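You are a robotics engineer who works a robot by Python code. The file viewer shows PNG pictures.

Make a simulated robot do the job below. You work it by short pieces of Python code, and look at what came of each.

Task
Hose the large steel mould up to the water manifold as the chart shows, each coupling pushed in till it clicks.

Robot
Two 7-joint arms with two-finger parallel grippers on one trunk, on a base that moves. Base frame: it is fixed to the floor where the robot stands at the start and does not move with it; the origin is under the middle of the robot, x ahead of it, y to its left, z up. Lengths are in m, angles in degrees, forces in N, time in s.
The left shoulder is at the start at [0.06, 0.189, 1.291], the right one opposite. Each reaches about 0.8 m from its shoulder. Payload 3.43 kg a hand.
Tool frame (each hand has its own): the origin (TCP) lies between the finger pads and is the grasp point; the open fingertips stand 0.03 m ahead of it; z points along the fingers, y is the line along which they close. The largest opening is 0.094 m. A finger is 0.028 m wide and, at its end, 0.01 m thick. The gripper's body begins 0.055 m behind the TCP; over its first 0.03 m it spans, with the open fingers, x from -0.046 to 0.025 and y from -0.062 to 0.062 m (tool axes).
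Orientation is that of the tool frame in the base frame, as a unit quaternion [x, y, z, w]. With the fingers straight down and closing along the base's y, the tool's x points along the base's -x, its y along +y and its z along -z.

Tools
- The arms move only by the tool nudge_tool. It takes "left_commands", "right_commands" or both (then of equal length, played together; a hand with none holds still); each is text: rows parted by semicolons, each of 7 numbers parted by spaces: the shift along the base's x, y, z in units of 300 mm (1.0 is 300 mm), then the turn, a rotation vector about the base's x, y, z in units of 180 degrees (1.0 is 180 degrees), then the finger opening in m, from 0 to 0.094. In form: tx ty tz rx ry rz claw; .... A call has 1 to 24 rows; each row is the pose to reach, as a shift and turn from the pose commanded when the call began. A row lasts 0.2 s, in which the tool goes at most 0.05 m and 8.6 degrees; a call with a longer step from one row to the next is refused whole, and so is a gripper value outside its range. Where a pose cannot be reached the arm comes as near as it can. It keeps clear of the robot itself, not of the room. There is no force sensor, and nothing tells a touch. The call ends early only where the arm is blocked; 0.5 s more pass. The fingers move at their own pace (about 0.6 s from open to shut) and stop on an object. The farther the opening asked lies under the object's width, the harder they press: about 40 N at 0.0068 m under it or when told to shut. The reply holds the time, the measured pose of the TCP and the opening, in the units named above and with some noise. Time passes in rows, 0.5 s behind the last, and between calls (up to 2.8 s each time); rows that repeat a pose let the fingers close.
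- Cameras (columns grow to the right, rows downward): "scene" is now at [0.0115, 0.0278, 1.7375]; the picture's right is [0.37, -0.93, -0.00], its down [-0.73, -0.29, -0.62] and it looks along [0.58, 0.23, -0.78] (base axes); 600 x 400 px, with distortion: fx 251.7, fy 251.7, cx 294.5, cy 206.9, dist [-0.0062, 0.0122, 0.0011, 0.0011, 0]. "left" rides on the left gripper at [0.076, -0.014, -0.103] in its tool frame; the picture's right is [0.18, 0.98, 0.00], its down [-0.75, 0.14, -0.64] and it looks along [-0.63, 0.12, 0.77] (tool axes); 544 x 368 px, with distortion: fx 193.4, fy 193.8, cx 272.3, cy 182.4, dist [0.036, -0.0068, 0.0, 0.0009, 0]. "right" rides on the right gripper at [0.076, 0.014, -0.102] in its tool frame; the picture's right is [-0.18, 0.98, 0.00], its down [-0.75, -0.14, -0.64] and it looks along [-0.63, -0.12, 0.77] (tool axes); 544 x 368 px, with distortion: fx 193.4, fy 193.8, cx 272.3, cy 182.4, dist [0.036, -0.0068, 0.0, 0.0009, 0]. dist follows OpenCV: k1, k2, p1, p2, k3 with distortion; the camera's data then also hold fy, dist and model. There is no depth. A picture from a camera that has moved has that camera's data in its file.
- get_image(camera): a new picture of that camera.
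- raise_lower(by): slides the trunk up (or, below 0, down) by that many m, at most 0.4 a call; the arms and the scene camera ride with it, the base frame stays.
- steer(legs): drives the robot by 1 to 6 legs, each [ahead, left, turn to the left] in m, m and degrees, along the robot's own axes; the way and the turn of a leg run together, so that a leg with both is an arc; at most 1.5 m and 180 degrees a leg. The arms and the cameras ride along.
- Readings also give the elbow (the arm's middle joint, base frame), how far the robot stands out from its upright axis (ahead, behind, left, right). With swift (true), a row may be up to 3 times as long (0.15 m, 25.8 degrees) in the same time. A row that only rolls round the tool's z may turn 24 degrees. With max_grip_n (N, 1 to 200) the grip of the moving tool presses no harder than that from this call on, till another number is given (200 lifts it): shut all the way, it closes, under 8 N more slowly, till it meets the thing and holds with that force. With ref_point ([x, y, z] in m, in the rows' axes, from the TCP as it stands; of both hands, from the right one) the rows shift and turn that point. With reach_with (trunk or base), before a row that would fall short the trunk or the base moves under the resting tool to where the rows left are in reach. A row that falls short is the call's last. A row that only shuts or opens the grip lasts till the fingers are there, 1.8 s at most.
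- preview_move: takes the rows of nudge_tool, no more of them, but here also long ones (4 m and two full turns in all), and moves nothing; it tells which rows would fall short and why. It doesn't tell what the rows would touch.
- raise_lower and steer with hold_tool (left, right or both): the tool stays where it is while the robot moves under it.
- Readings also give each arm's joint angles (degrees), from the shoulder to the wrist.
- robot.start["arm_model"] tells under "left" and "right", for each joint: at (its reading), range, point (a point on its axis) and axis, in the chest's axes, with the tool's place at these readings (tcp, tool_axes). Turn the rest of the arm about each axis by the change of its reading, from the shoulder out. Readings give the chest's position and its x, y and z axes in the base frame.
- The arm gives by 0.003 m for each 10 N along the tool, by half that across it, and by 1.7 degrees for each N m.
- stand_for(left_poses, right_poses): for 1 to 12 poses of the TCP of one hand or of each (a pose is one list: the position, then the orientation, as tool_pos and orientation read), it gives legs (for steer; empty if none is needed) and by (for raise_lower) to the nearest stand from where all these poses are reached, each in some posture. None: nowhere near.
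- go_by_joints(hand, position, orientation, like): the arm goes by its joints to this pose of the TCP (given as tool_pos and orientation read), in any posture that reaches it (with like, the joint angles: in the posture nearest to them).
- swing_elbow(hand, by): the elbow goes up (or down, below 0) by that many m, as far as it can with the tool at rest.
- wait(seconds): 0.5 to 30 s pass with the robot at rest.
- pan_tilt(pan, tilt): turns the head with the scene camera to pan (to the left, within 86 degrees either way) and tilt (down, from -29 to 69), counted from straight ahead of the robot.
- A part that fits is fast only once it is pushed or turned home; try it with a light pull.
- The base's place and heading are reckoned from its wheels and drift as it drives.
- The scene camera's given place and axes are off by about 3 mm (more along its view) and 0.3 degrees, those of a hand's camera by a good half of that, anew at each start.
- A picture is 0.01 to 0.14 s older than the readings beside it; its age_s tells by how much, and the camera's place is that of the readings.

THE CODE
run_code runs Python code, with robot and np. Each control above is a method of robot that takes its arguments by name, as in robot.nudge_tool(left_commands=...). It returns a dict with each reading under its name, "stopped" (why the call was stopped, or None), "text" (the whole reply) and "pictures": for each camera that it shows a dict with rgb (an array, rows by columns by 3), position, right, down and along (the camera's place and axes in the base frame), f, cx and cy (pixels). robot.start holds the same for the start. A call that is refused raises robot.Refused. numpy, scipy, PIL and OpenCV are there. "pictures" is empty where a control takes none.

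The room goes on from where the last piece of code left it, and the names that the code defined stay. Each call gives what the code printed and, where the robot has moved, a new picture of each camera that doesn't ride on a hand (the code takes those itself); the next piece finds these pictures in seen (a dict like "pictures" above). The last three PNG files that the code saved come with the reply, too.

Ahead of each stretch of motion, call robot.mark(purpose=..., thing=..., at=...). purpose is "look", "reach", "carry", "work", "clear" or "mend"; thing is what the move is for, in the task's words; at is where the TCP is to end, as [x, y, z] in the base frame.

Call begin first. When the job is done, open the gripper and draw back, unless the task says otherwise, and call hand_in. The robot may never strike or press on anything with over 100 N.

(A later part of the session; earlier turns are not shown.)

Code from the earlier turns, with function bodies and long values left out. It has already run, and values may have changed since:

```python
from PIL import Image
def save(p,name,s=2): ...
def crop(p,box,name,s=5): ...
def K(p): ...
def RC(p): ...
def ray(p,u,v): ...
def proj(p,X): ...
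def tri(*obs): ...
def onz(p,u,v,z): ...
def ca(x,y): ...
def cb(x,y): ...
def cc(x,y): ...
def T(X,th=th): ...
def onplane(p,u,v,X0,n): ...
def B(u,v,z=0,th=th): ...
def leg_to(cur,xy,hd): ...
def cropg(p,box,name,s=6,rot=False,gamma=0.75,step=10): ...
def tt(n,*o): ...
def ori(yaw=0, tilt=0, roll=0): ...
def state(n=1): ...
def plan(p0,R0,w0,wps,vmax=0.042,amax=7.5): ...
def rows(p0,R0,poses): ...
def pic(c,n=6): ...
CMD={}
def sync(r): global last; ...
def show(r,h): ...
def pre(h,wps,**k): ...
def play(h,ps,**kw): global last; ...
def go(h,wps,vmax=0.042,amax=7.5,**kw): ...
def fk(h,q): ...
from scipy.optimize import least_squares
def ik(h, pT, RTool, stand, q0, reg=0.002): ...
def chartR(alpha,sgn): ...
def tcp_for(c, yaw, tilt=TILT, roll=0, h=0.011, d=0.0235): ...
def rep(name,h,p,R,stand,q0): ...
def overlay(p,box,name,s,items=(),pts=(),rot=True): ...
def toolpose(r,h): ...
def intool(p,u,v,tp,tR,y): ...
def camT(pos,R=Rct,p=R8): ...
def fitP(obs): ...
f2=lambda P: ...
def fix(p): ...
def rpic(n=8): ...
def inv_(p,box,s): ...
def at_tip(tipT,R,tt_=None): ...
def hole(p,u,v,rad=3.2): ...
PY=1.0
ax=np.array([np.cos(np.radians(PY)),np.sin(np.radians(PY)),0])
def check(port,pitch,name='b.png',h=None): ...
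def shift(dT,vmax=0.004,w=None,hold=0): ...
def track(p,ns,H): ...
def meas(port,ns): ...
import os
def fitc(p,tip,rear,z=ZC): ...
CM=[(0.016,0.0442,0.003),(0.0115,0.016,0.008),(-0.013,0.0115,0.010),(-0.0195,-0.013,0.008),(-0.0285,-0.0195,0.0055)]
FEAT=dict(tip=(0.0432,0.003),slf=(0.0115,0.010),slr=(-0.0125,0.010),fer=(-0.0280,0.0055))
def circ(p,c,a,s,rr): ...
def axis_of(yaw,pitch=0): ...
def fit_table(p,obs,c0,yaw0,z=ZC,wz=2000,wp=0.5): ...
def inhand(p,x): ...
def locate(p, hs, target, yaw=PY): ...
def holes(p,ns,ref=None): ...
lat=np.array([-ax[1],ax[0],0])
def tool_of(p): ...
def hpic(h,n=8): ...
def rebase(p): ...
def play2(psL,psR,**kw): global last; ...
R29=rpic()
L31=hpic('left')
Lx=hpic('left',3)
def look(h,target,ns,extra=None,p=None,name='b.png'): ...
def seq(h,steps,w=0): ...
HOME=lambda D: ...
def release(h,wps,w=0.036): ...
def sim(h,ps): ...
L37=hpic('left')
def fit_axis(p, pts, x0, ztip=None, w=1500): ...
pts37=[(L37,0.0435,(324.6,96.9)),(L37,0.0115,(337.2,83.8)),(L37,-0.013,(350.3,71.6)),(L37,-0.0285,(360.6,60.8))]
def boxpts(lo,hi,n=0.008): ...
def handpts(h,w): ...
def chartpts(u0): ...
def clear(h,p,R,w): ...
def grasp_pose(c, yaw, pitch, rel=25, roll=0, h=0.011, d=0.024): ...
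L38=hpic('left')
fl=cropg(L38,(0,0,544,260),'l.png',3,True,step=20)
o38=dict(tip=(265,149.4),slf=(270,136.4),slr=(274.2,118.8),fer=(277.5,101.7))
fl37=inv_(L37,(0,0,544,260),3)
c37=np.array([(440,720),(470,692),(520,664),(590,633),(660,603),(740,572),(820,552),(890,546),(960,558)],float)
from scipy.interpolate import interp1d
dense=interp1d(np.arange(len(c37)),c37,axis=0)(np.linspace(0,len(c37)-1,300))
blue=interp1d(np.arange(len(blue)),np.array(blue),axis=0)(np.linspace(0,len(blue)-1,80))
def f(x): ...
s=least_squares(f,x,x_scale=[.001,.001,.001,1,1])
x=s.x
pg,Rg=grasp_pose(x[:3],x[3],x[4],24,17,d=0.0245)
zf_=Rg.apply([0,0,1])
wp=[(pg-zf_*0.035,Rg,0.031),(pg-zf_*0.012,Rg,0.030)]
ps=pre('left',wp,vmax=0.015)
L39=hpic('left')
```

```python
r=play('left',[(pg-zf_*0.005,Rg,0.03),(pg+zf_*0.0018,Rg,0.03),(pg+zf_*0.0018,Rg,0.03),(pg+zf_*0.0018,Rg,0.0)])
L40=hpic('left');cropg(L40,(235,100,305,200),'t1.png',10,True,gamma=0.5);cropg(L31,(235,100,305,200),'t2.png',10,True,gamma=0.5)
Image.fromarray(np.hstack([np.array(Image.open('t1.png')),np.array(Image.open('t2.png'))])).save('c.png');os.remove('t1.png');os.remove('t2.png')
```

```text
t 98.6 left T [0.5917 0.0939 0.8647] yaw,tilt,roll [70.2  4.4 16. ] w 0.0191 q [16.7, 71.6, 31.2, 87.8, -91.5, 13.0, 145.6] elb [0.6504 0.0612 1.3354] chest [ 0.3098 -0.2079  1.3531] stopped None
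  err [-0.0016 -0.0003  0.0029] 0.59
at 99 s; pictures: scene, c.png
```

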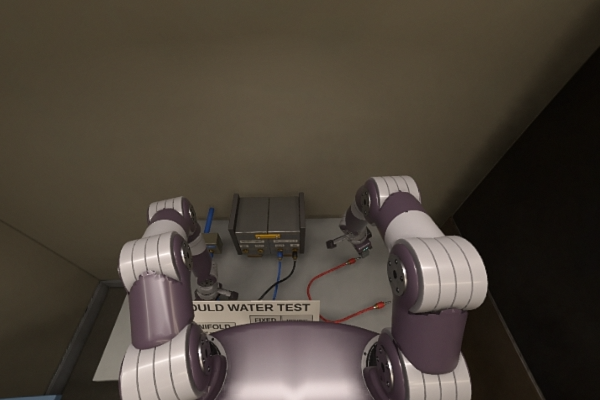

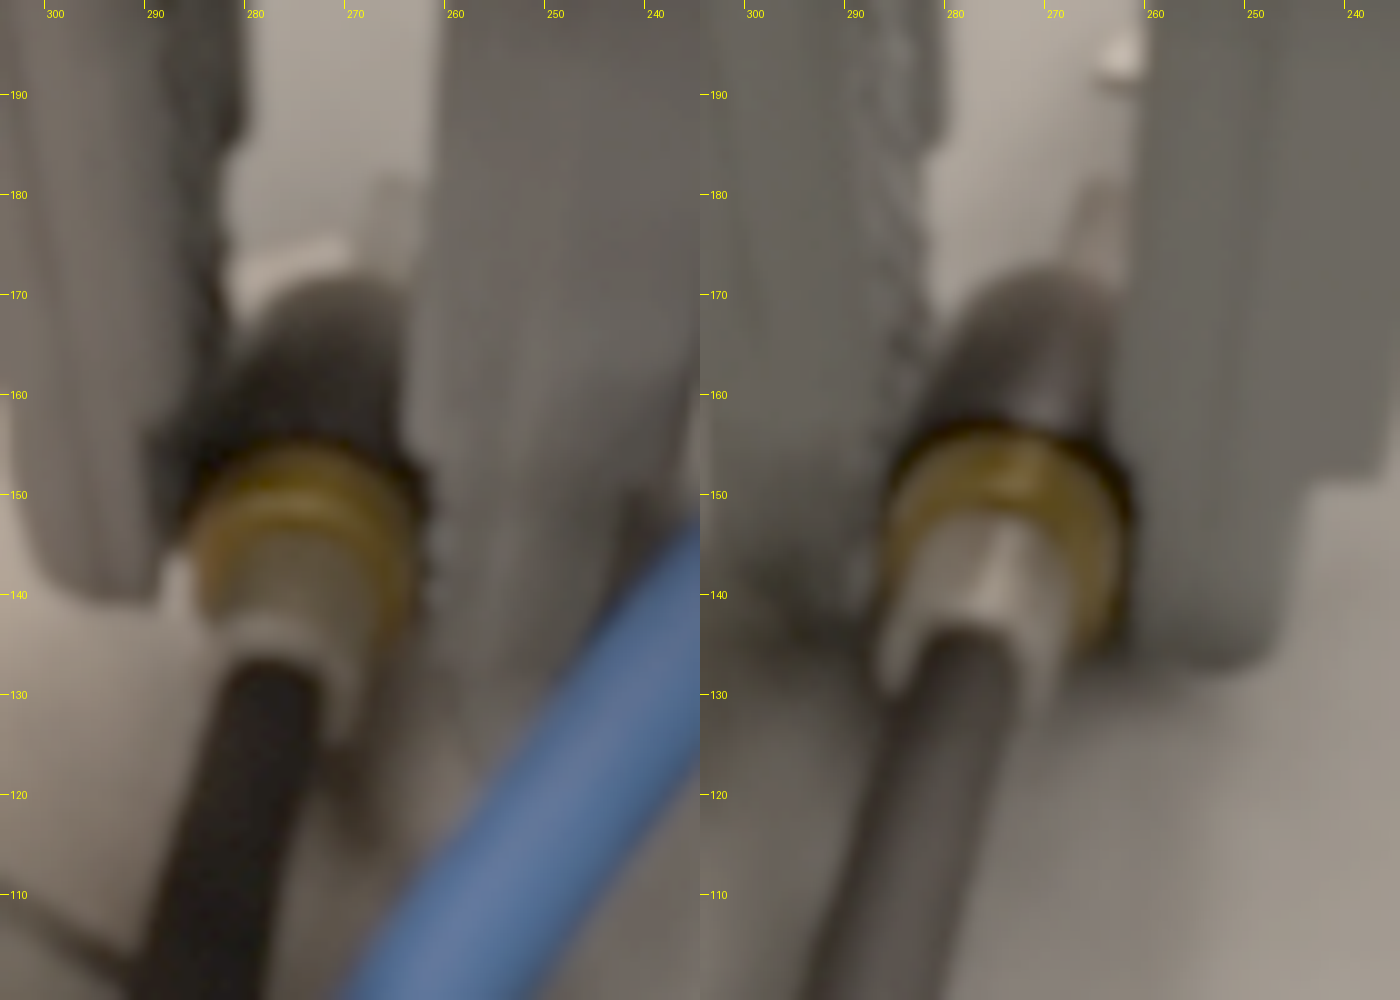

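```python
PIT=23.0;TIPT=np.array([-0.0403,0.0008,0.0436])
port=np.array([0.8055,-0.2110,0.8848])+lat*0.14;print(port)
Rp=ori(PY,PIT,16);pp=at_tip(port-ax*0.024,Rp)
p0,R0,_=CMD['left']
wp=[(p0-zf_*0.06,R0,0),(B(0.665,0.04,0.975),ori(50,8,15),0),(B(0.712,-0.045,0.965),ori(15,17,16),0),(pp,Rp,0)]
ps=pre('left',wp,vmax=0.032);print([min(v for k,v in clear('left',p_,R__,0.02).items() if k!='zmin') for p_,R__,w in ps]);sim('left',ps)
```

```text
[ 0.8031 -0.071   0.8848]
14 every row is in reach
[np.float64(0.021), np.float64(0.028), np.float64(0.038), np.float64(0.042), np.float64(0.055), np.float64(0.057), np.float64(0.055), np.float64(0.053), np.float64(0.051), np.float64(0.049), np.float64(0.05), np.float64(0.057), np.float64(0.048), np.float64(0.043)]
[ 17  71  29  91 -89  13 143] 0.0 0.0 [0.66 0.07 1.35] [0.64 0.06 1.07] [0.6  0.09 0.88]
[ 16  67  25  98 -85  12 141] 0.0 0.0 [0.66 0.06 1.38] [0.65 0.06 1.1 ] [0.6  0.09 0.91]
[ 13  63  23 103 -83  13 138] 0.0 0.0 [0.67 0.04 1.4 ] [0.66 0.04 1.13] [0.61 0.08 0.93]
[  8  61  20 106 -82  14 135] 0.0 0.0 [0.67 0.02 1.42] [0.67 0.02 1.15] [0.63 0.07 0.95]
[  4  59  17 108 -79  15 130] 0.0 0.0 [ 0.67 -0.    1.44] [ 0.68 -0.    1.17] [0.65 0.05 0.97]
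[  0  58  17 108 -82  16 130] 0.0 0.0 [ 0.67 -0.02  1.44] [ 0.69 -0.02  1.17] [0.67 0.04 0.97]
[ -4  57  20 106 -88  18 133] 0.0 0.0 [ 0.67 -0.04  1.44] [ 0.69 -0.04  1.17] [0.68 0.02 0.97]
[ -7  56  23 103 -94  19 136] 0.0 0.0 [ 0.66 -0.06  1.44] [ 0.68 -0.06  1.17] [0.69 0.   0.97]
[ -11   55   26  102 -100   20  138] 0.0 0.0 [ 0.66 -0.08  1.44] [ 0.68 -0.08  1.16] [ 0.7  -0.01  0.97]
[ -14   55   28  100 -106   22  140] 0.0 0.0 [ 0.65 -0.09  1.43] [ 0.67 -0.1   1.16] [ 0.71 -0.03  0.97]
[ -17   55   30   98 -111   24  142] 0.0 0.0 [ 0.65 -0.11  1.43] [ 0.67 -0.11  1.15] [ 0.71 -0.04  0.97]
[ -19   56   35   93 -121   27  147] 0.0 0.0 [ 0.64 -0.12  1.41] [ 0.66 -0.12  1.13] [ 0.72 -0.06  0.95]
[ -21   60   37   88 -128   30  152] 0.0 0.0 [ 0.64 -0.13  1.38] [ 0.65 -0.13  1.1 ] [ 0.72 -0.07  0.92]
[ -22   63   38   85 -132   31  153] 0.0 0.0 [ 0.64 -0.13  1.36] [ 0.65 -0.13  1.09] [ 0.73 -0.08  0.91]
at 99 s; pictures: scene
```

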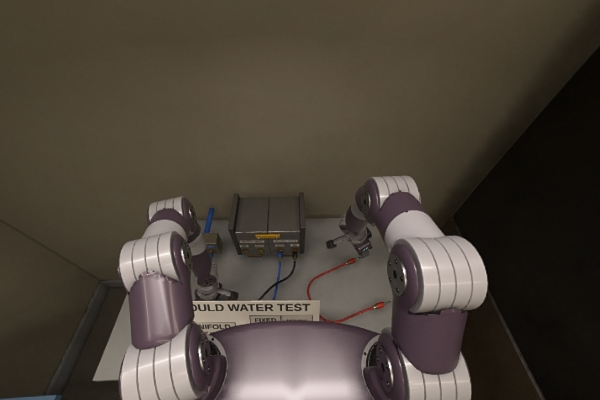

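```python
robot.mark(purpose='carry',thing='black hose coupling to FIXED HALF OUT',at=pp.tolist())
r=play('left',ps)
L41=hpic('left');fl=cropg(L41,(0,0,544,260),'l.png',3,True,step=20)
_,X,d=look('left','FO',['FI','R1','F2'],p=L41)
```

```text
t 102.4 left T [ 0.7234 -0.0783  0.9091] yaw,tilt,roll [ 0.4 23.1 15.7] w 0.0191 q [-21.8, 62.2, 40.0, 83.6, -132.9, 31.4, 153.2] elb [ 0.6322 -0.1246  1.3651] chest [ 0.3091 -0.2102  1.3567] stopped None
  err [-0.0017  0.0016  0.0011] 0.63
locate FO [ 0.8051 -0.0716  0.8866] [-0.38 -3.17  0.2   2.04  0.25  1.77]
  depth -0.0262 side 0.0016 up -0.0021 axis [0.9999 0.0124 0.001 ] lag [ 0.0003 -0.0013  0.0003]
at 102 s; pictures: scene, l.png, b.png
```

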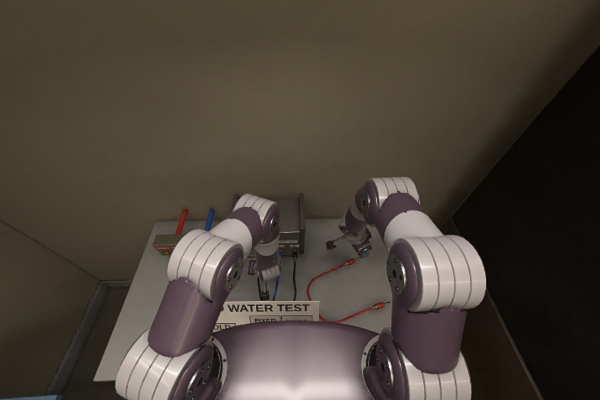

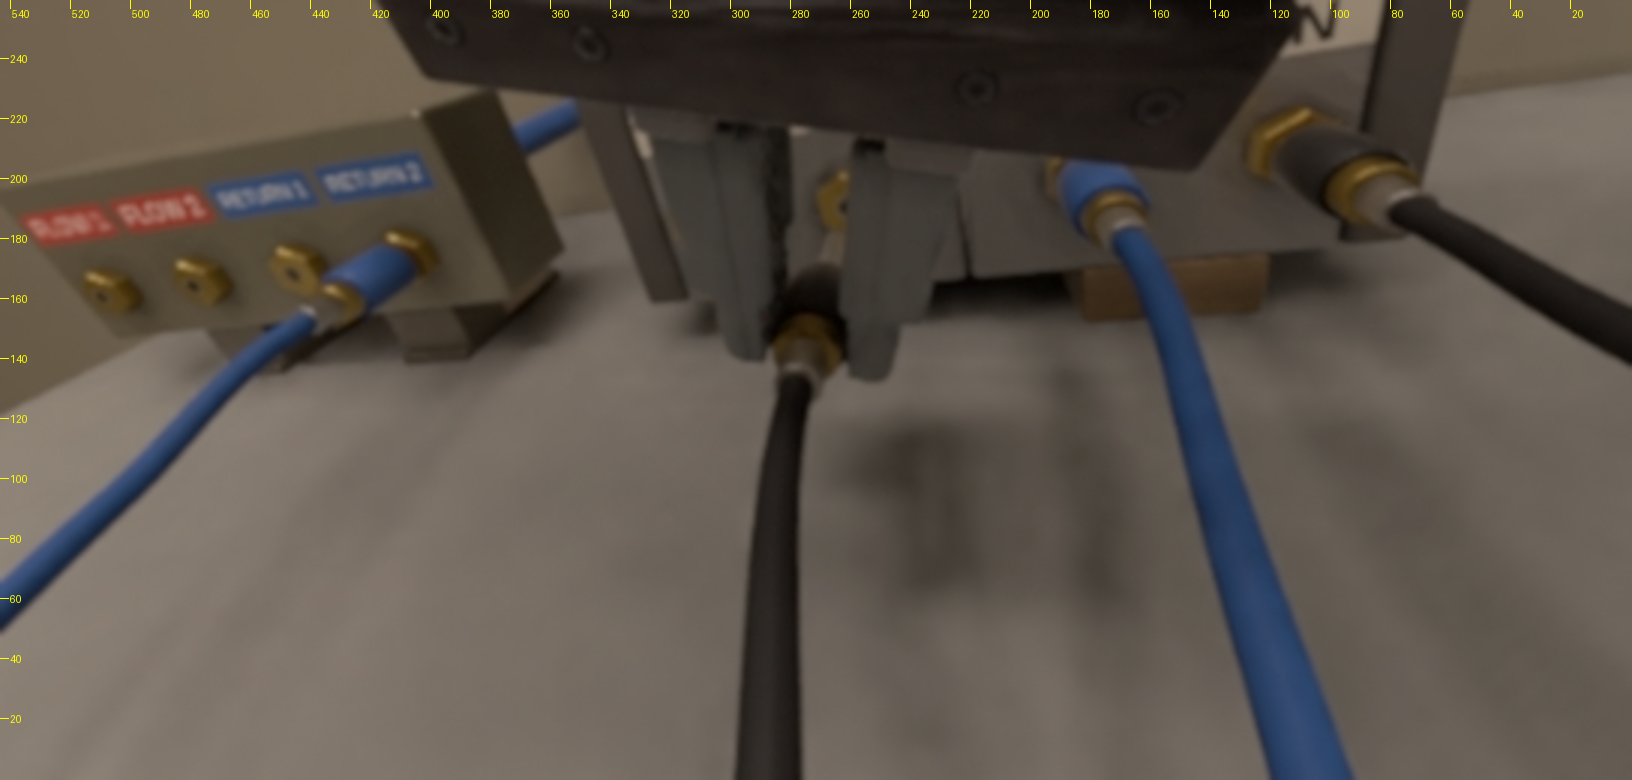

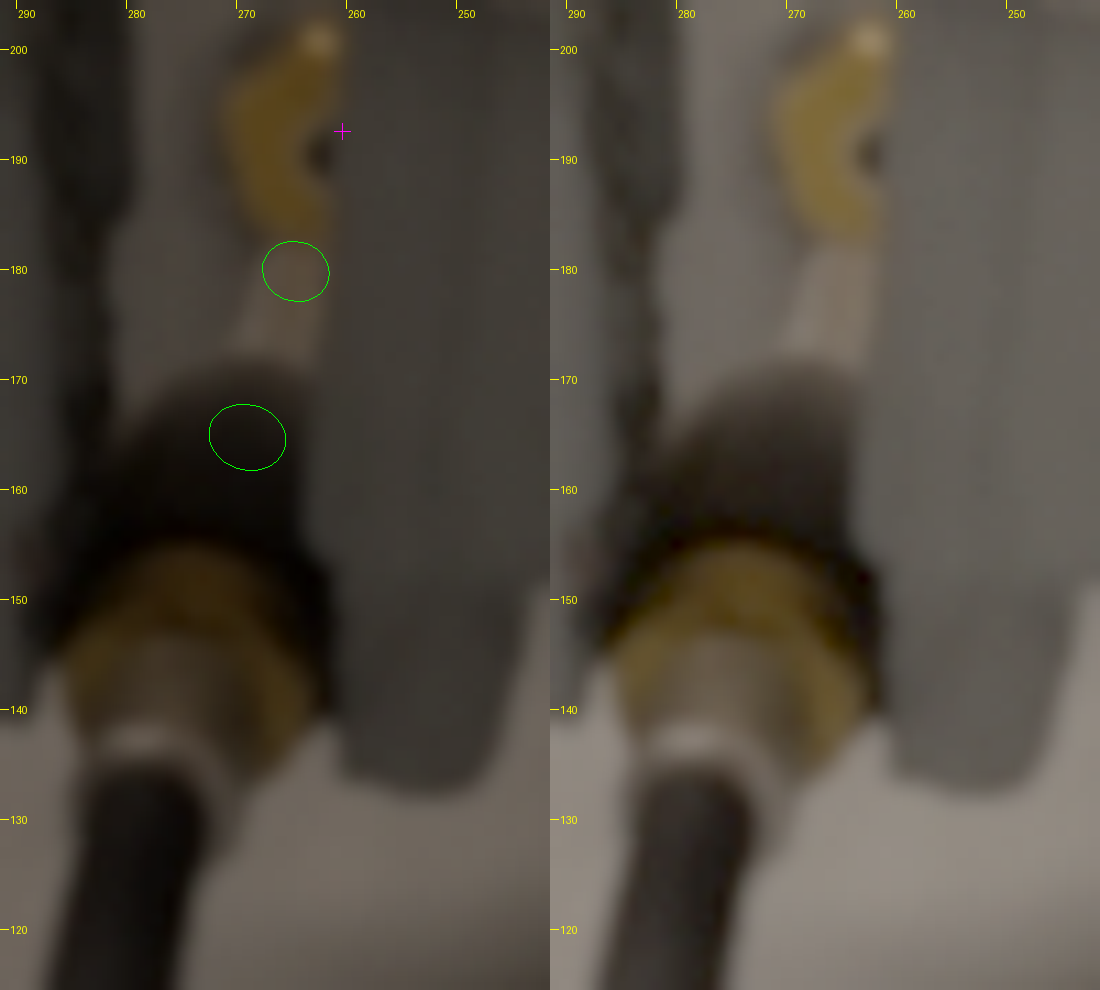

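```python
_,X,d=look('left','FO',['R1','F2','F1'],extra=(261.3,190.3),p=L41)
X1=T(onplane(L41,261.3,190.3,B(*port),B(*ax)));print(X1)
port=(X+X1)/2;rebase(L41)
PIT=23.3;Rp=ori(PY,PIT,16)
robot.mark(purpose='work',thing='black hose coupling into FIXED HALF OUT',at=at_tip(port+ax*0.028,Rp).tolist())
r=go('left',[(at_tip(port-ax*0.005,Rp),Rp,0)],vmax=0.01)
L42,X,d=look('left','FO',['R1','F2','F1']);cropg(L42,(0,0,544,260),'l.png',3,True,step=20)
```

```text
locate FO [ 0.8049 -0.0702  0.8839] [ 0.05  0.2  -0.05  0.03  0.04  0.12 -0.03 -0.27]
  depth -0.0260 side 0.0002 up 0.0006 axis [0.9999 0.0124 0.001 ] lag [ 0.0003 -0.0013  0.0003]
[ 0.803  -0.0706  0.885 ]
t 103.5 left T [ 0.7448 -0.0794  0.9101] yaw,tilt,roll [ 0.9 23.5 15.8] w 0.0191 q [-20.5, 63.7, 37.3, 81.5, -130.3, 29.7, 148.9] elb [ 0.6378 -0.1231  1.3617] chest [ 0.3092 -0.21    1.3568] stopped None
  err [-0.0001 -0.0006  0.0027] 0.32
locate FO [ 0.8043 -0.0705  0.8843] [ 0.07  0.22 -0.12 -0.1   0.04 -0.14]
  depth -0.0054 side 0.0011 up 0.0009 axis [0.9999 0.0159 0.0003] lag [ 0.0001 -0.0011 -0.0008]
at 103 s; pictures: scene, b.png, l.png
```

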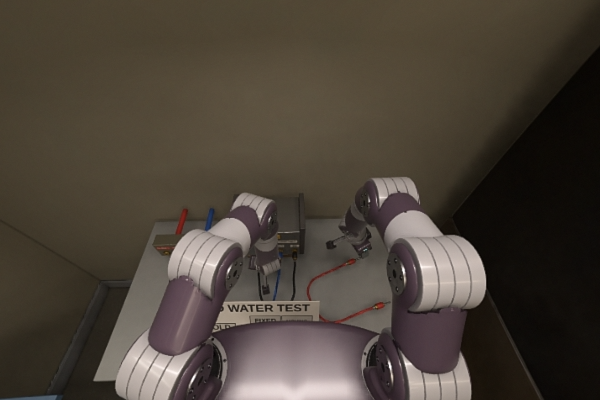

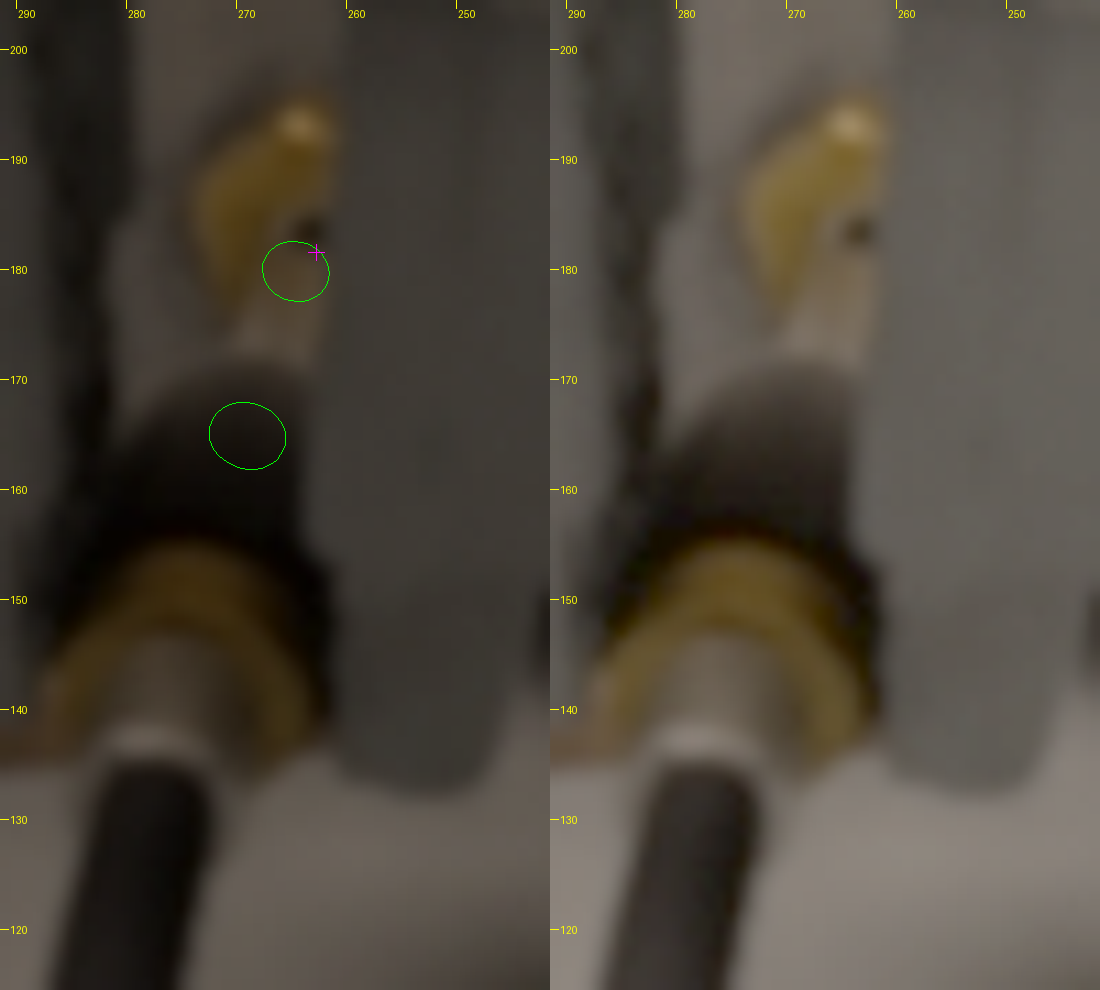

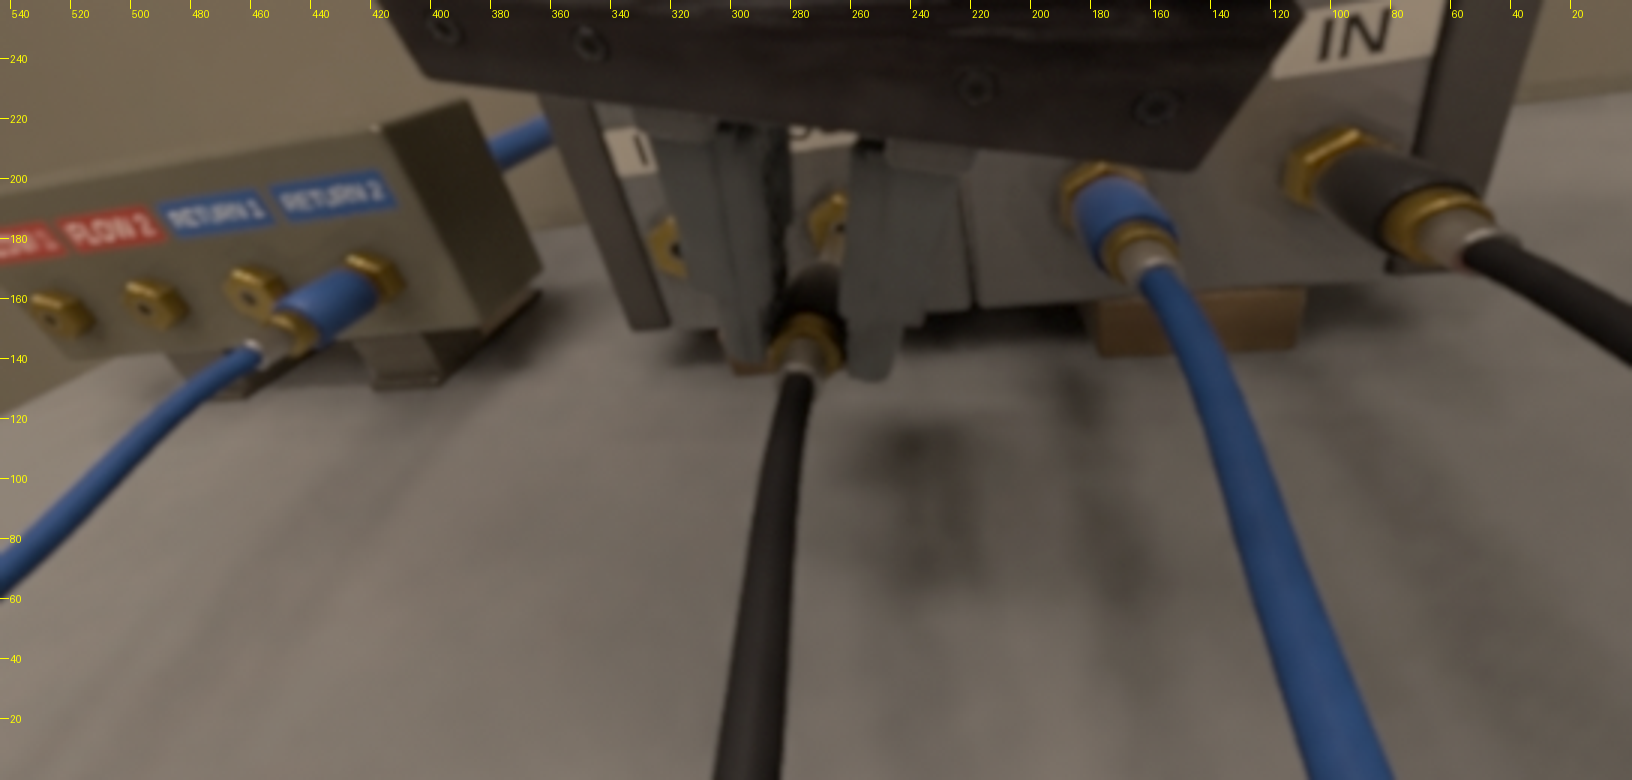

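```python
r=seq('left',[(0.002,-0.001,-0.0006),(0.005,-0.001,-0.0006),(0.009,-0.001,-0.0006),(0.0135,-0.001,-0.0006)])
L43,X,d=look('left','FO',['FI','R1','F2'])
```

```text
t 104.5 left T [ 0.7556 -0.0802  0.9094] yaw,tilt,roll [ 0.8 23.5 15.8] w 0.019 q [-19.9, 65.0, 35.2, 80.4, -128.1, 28.3, 145.5] elb [ 0.6462 -0.1214  1.3617] chest [ 0.3088 -0.2103  1.3567] stopped None
  err [-0.0028 -0.0006  0.0026] 0.37
locate FO [ 0.8048 -0.0712  0.8846] [ 0.01  0.03 -0.01  0.12  0.   -0.17]
  depth 0.0064 side -0.0006 up 0.0008 axis [ 0.9999  0.013  -0.0008] lag [ 0.0013  0.0002 -0.0017]
at 105 s; pictures: scene, b.png
```

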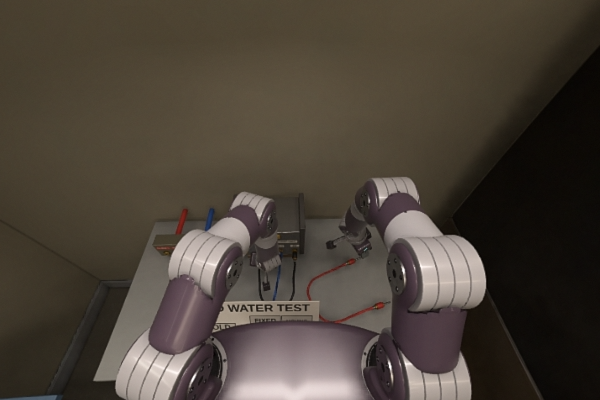

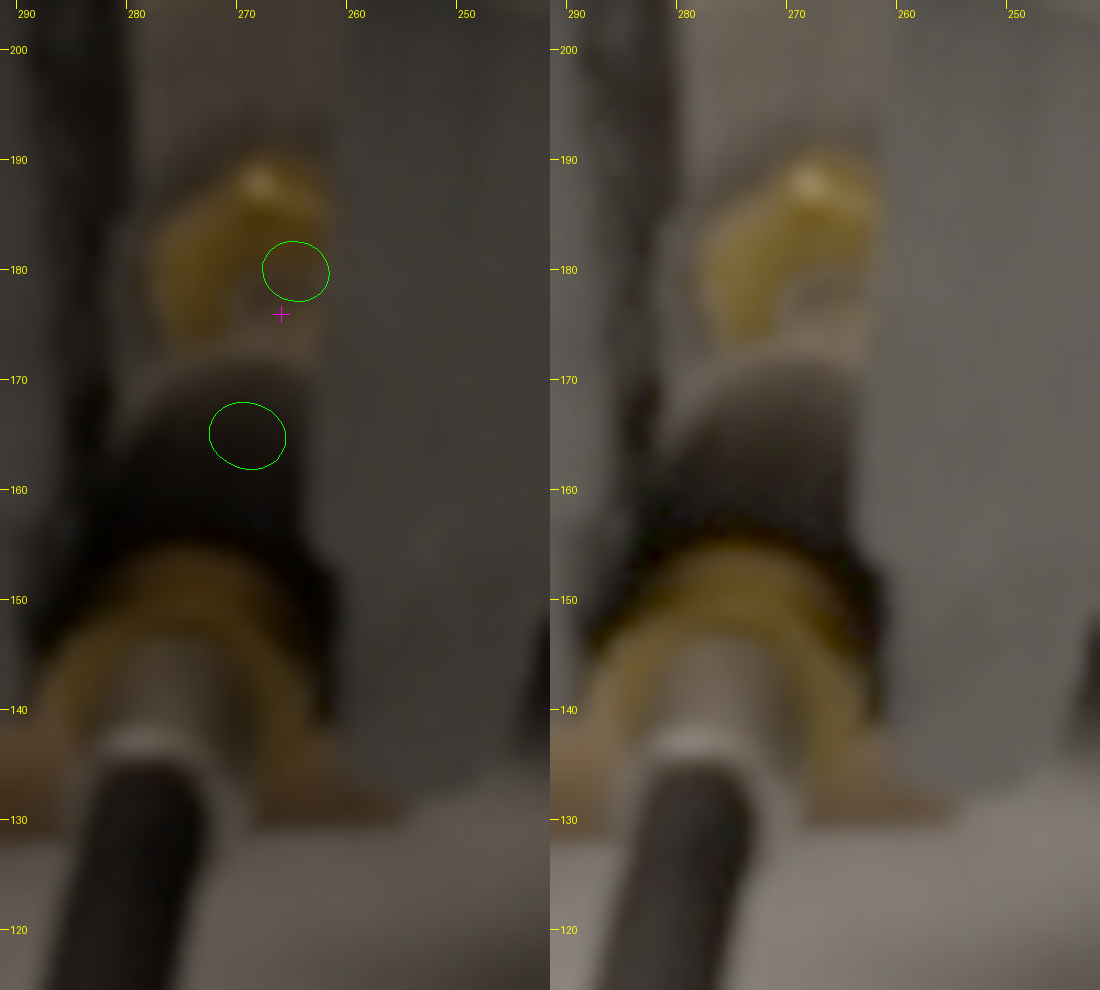

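```python
r=seq('left',HOME(0.028))
L44,X,d=look('left','FO',['FI','R1','F2'],name='a.png')
if d@ax>0.0245:
    r=seq('left',[(-0.005,0,0),(-0.009,0,0),(-0.0128,0,0)])
    L45,X,d=look('left','FO',['FI','R1','F2'])
```

```text
t 106.4 left T [ 0.7753 -0.0787  0.909 ] yaw,tilt,roll [ 1.2 22.5 16. ] w 0.019 q [-18.5, 68.2, 30.0, 78.4, -121.2, 25.4, 136.9] elb [ 0.6522 -0.1179  1.3572] chest [ 0.3055 -0.2104  1.357 ] stopped None
  err [-0.0111  0.0003  0.0022] 0.87
locate FO [ 0.8016 -0.0709  0.8842] [-0.02 -0.18  0.06  0.25 -0.04 -0.02]
  depth 0.0272 side 0.0009 up -0.0004 axis [ 0.9996  0.026  -0.0133] lag [ 0.0113 -0.0008 -0.0007]
t 107.3 left T [ 0.7748 -0.0787  0.9086] yaw,tilt,roll [ 1.2 23.5 16. ] w 0.019 q [-18.9, 66.7, 32.7, 78.3, -124.4, 27.0, 140.8] elb [ 0.6497 -0.1186  1.3607] chest [ 0.3115 -0.2099  1.3572] stopped None
  err [0.0012 0.0007 0.0018] 0.2
locate FO [ 0.8033 -0.0714  0.8848] [-0.03 -0.31  0.02  0.21  0.02  0.18]
  depth 0.0270 side 0.0007 up 0.0005 axis [0.9997 0.0223 0.0029] lag [-0.0025 -0.0005 -0.0014]
at 107 s; pictures: scene, a.png, b.png
```

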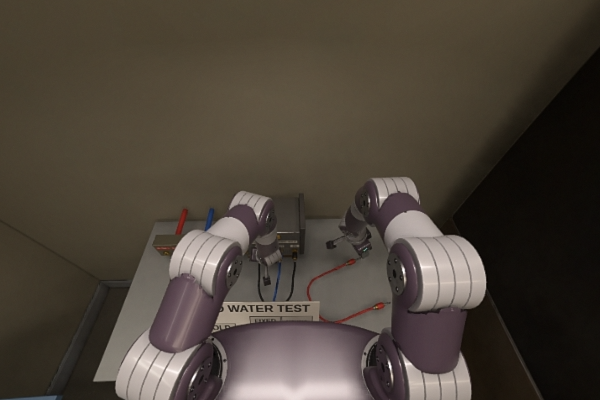

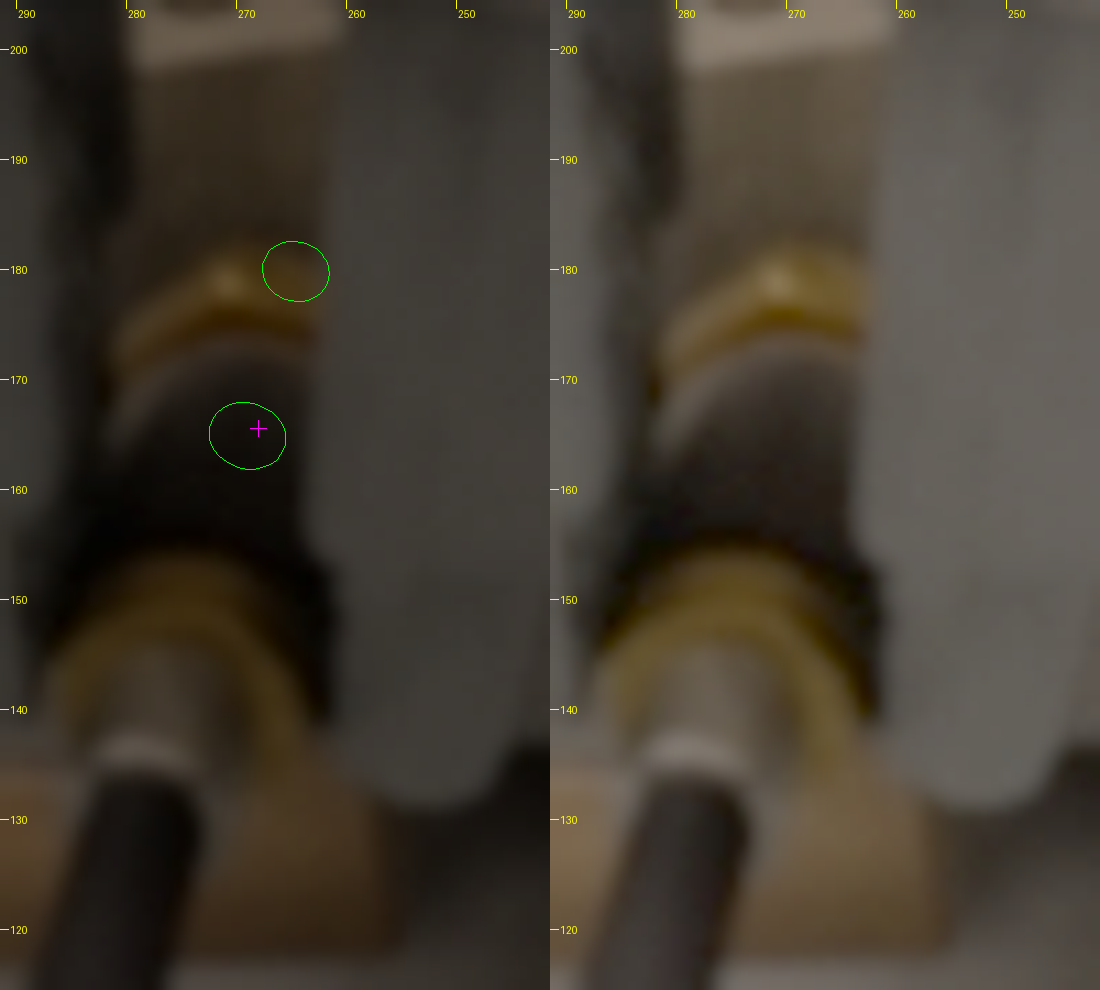

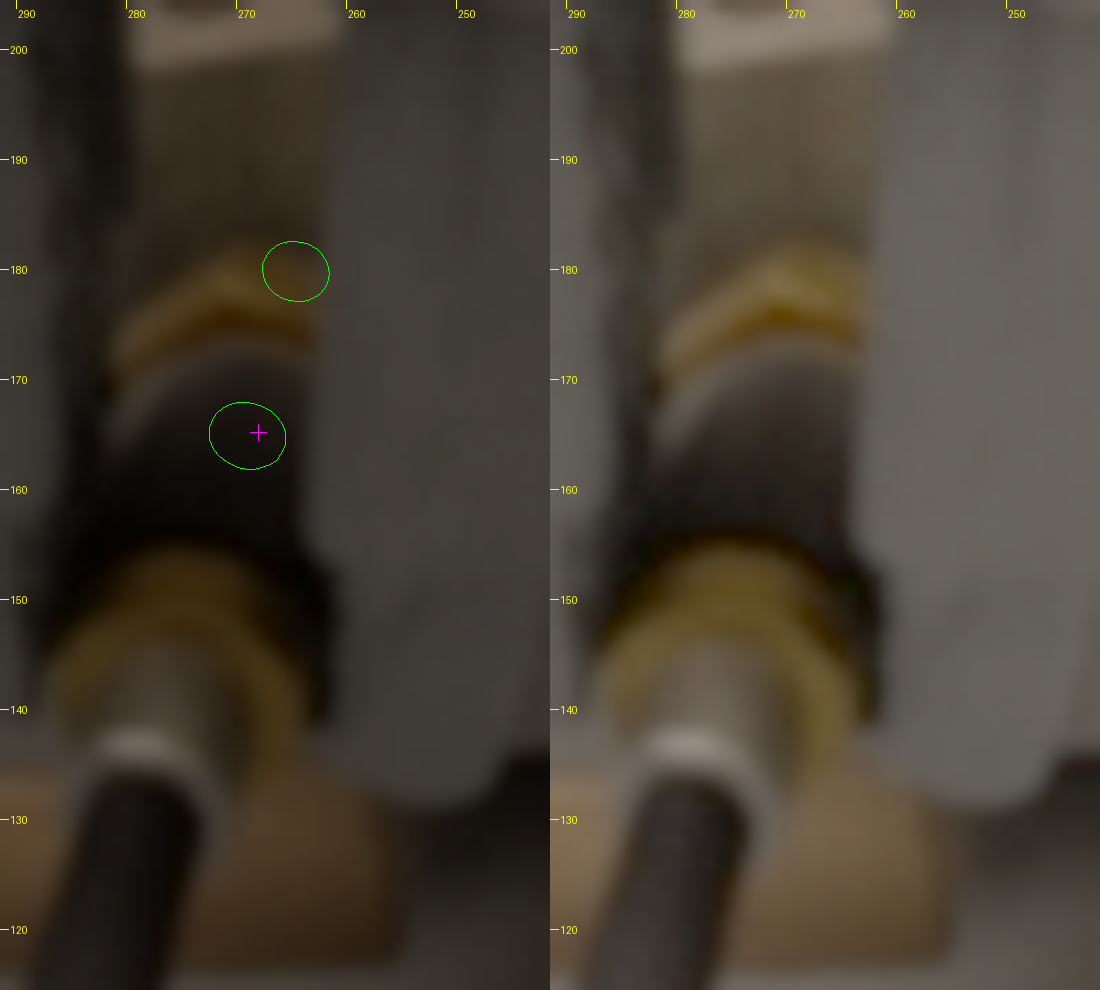

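```python
fx=inv_(Lx,(0,0,544,260),3)
pl=np.array([T(onz(*fx(*q),0.825)) for q in[(1154,265),(1128,325),(1110,400),(1130,460),(1175,505),(1250,555),(1330,590),(1410,605),(1450,592),(1462,540),(1455,450),(1462,378)]]);print('red length',np.linalg.norm(np.diff(pl,axis=0),axis=1).sum())
fr=inv_(R29,(0,0,544,260),3)
cR,aR=fitc(R29,fr(767,521),fr(785,718),z=0.8315);ywR=np.degrees(np.arctan2(*T(aR)[1::-1]));print(T(cR),ywR)
pgR,RgR=tcp_for(T(cR),ywR,h=0.011,d=0.024)
psL,t=release('left',[(B(0.72,-0.07,1.04),ori(0,10,15),0.04),(B(0.68,0.02,1.18),ori(0,0,8),0.05),(B(0.63,0.06,1.32),ori(0,0,0),0.05)]);sim('left',psL)
psR=pre('right',[(B(*(pgR+[0,0,0.06])),RgR,0.042)],vmax=0.02);pre('right',[(B(*pgR),RgR,0.04)])
```

```text
red length 0.545116495441982
len 0.0716523426226179
[ 0.7877 -0.4465  0.8315] -66.03740213648575
15 every row is in reach
[ -18   68   32   78 -124   27  140] 0.0 0.0 [ 0.65 -0.12  1.36] [ 0.7  -0.13  1.09] [ 0.78 -0.08  0.91]
[ -18   68   32   78 -124   27  140] 0.0 0.0 [ 0.65 -0.12  1.36] [ 0.7  -0.13  1.09] [ 0.78 -0.08  0.91]
[ -19   63   34   81 -125   27  141] 0.0 0.0 [ 0.65 -0.12  1.38] [ 0.69 -0.13  1.11] [ 0.77 -0.08  0.93]
[ -20   55   35   89 -125   27  142] 0.0 0.0 [ 0.64 -0.12  1.41] [ 0.68 -0.13  1.14] [ 0.76 -0.08  0.96]
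[ -19   50   29   99 -115   22  132] 0.0 0.0 [ 0.64 -0.11  1.46] [ 0.68 -0.13  1.19] [ 0.74 -0.08  1.  ]
[-18  48  18 110 -99  18 115] 0.0 0.0 [ 0.64 -0.11  1.5 ] [ 0.68 -0.12  1.23] [ 0.72 -0.07  1.03]
[-15  45  10 120 -88  15 102] 0.0 0.0 [ 0.62 -0.09  1.53] [ 0.68 -0.11  1.27] [ 0.71 -0.06  1.07]
[-10  43   2 128 -73  13  82] 0.0 0.0 [ 0.61 -0.07  1.56] [ 0.68 -0.08  1.3 ] [ 0.7  -0.04  1.1 ]
[ -5  40  -4 133 -51  14  55] 0.0 0.0 [ 0.59 -0.04  1.59] [ 0.68 -0.05  1.33] [ 0.69 -0.01  1.13]
[  0  35  -7 135 -30  18  29] 0.0 0.0 [ 0.57 -0.02  1.61] [ 0.68 -0.02  1.36] [0.69 0.01 1.16]
[  4  30 -10 137 -18  24  12] 0.0 0.0 [ 0.54 -0.01  1.63] [ 0.67 -0.    1.4 ] [0.67 0.03 1.19]
[  8  24 -12 139 -10  29   1] 0.0 0.0 [ 0.5  -0.    1.65] [0.66 0.02 1.43] [0.66 0.04 1.23]
[ 12  18 -14 139  -5  37  -8] 0.0 0.0 [ 0.46 -0.    1.67] [0.65 0.04 1.47] [0.65 0.05 1.27]
[ 16  13 -17 139  -1  45 -15] 0.0 0.0 [ 0.43 -0.01  1.67] [0.64 0.05 1.51] [0.64 0.06 1.3 ]
[ 18  11 -18 138   0  49 -18] 0.0 0.0 [ 0.41 -0.01  1.68] [0.63 0.06 1.52] [0.63 0.06 1.32]
6 every row is in reach
5 every row is in reach
at 107 s; pictures: scene
```

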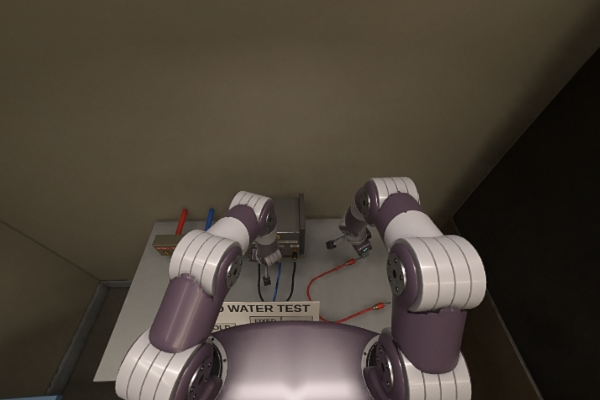

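```python
robot.mark(purpose='reach',thing='red hose coupling (left hand lets go of the black one)',at=B(*pgR).tolist())
psR=[CMD['right']]*(len(psL)-len(psR))+psR
r=play2(psL,psR)
R46=hpic('right');L46=hpic('left');S46=pic('scene',4)
f46=overlay(R46,(235,50,305,150),'a.png',10,[(cR,aR,CM)]);fl=cropg(L46,(60,0,460,220),'l.png',4,True,step=20)
```

```text
t 111.7 left T [0.6293 0.0587 1.3232] yaw,tilt,roll [-0.1 -0.1 -0.1] w 0.0502 q [17.0, 10.6, -18.5, 137.8, 0.1, 50.0, -17.2] elb [ 0.4045 -0.0092  1.6747] chest [ 0.3085 -0.2094  1.3564] stopped None
t 111.7 right T [ 0.7824 -0.4397  0.9166] yaw,tilt,roll [-66.1  25.1  -0.3] w 0.0428 q [-5.6, 56.1, 58.6, 46.3, -66.5, 26.0, 134.1] elb [ 0.6244 -0.3739  1.3483] chest [ 0.3085 -0.2094  1.3564] stopped None
at 112 s; pictures: scene, a.png, l.png
```

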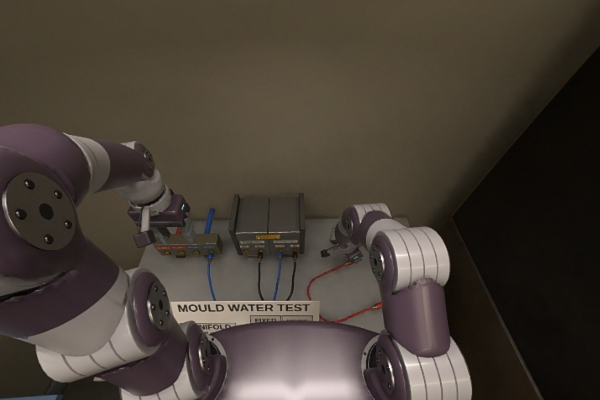

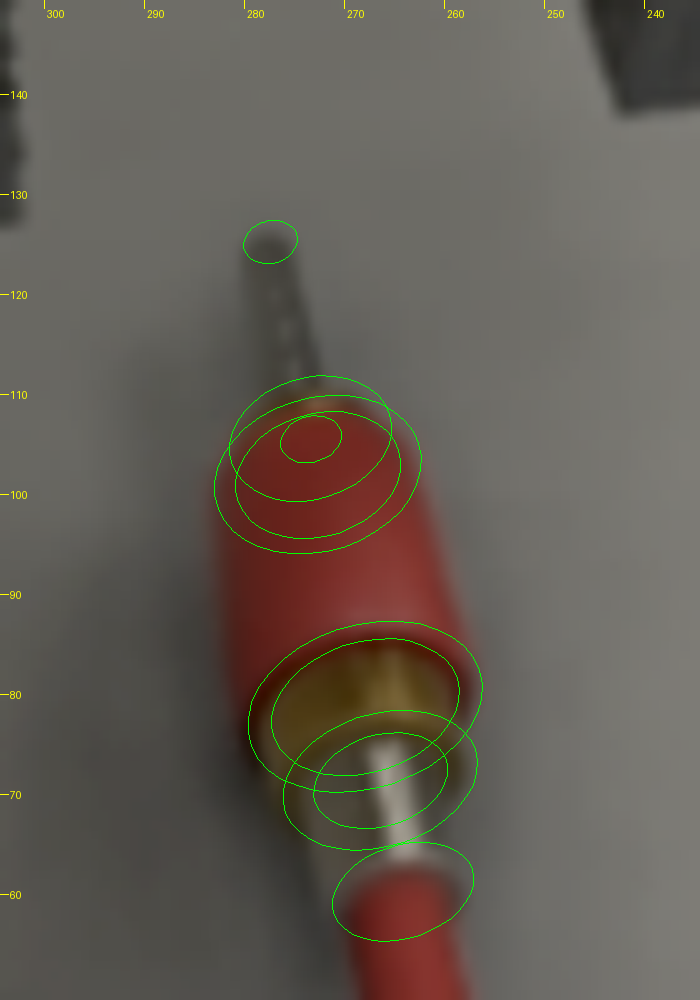

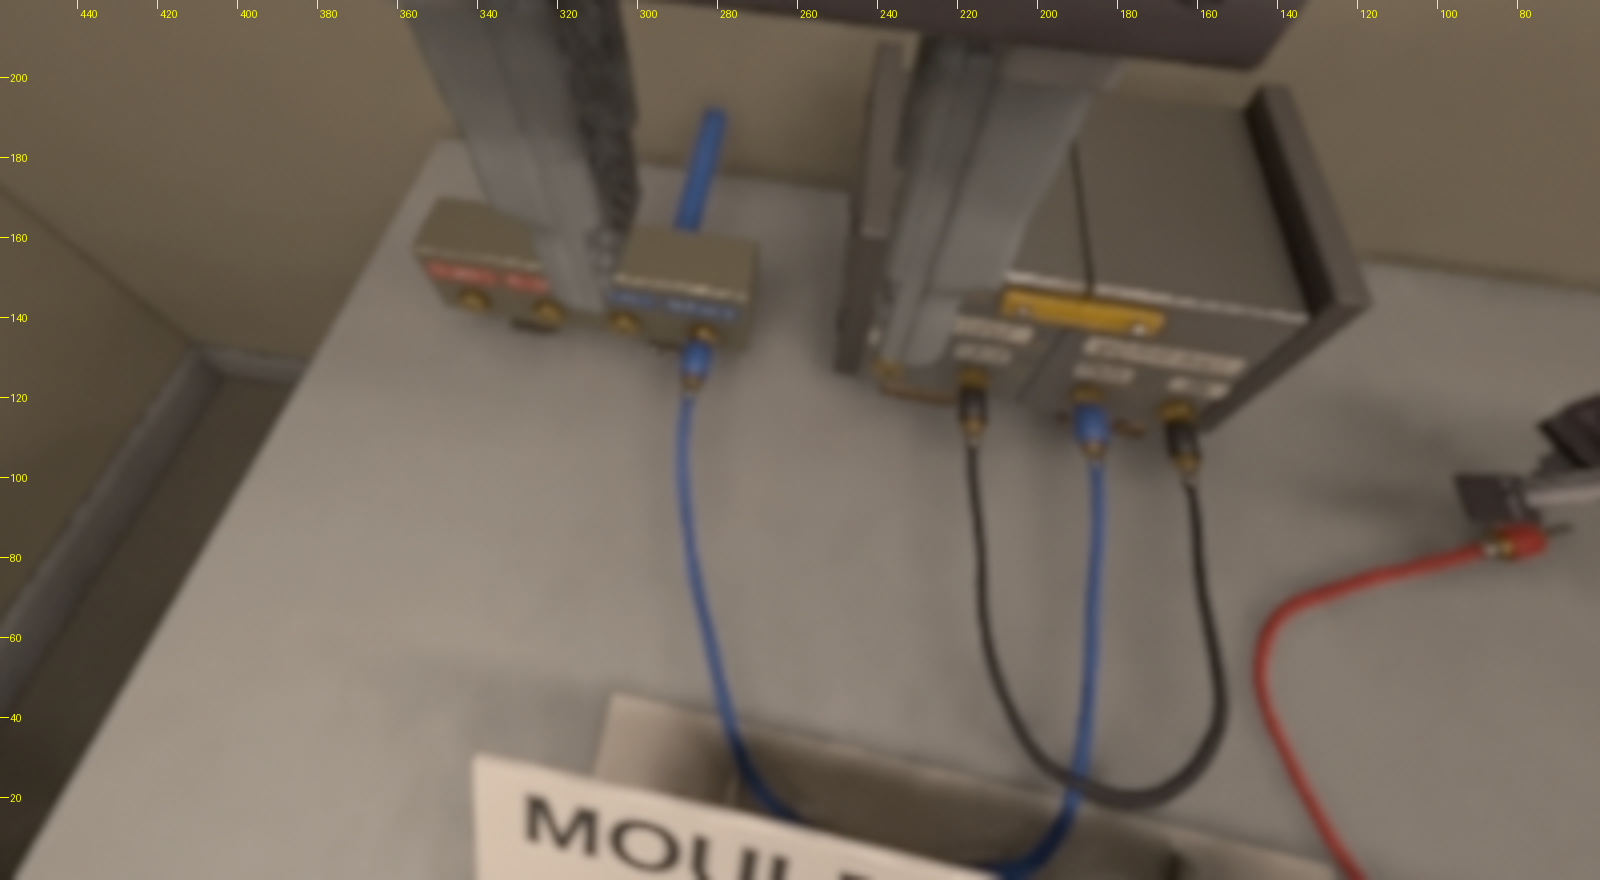

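```python
x=fit_table(R46,dict(tip=(277.6,126.4),slf=(272.7,109.5),slr=(268.5,86.6),fer=(264.8,63.8)),T(cR),ywR,z=0.8315,wz=600,wp=2)
rebase(R46);pg,Rg=tcp_for(x[:3],x[3],h=0.011,d=0.024)
r=go('right',[(B(*(pg+[0,0,0.02])),Rg,0.038),(B(*pg),Rg,0.036)],vmax=0.018)
R47=hpic('right');overlay(R47,(235,100,315,200),'a.png',9,[(B(*x[:3]),axis_of(*x[3:]),CM)]);print(T(tool_of(R47)[0]),pg)
```

```text
fit [  0.7876  -0.445    0.832  -66.3457   0.0757] [-0.23 -0.17  0.24 -0.45 -0.03 -0.02 -0.02  0.37  0.28  0.15]
t 113.1 right T [ 0.7838 -0.4374  0.8558] yaw,tilt,roll [-66.7  25.2  -0.1] w 0.0364 q [-6.2, 72.3, 52.8, 35.6, -65.8, 26.5, 134.6] elb [ 0.6276 -0.3687  1.2855] chest [ 0.3086 -0.2095  1.3564] stopped None
  err [ 0.0006 -0.0025 -0.0002] 0.42
[ 0.7837 -0.436   0.8571] [ 0.7832 -0.4349  0.856 ]
at 113 s; pictures: scene, a.png
```

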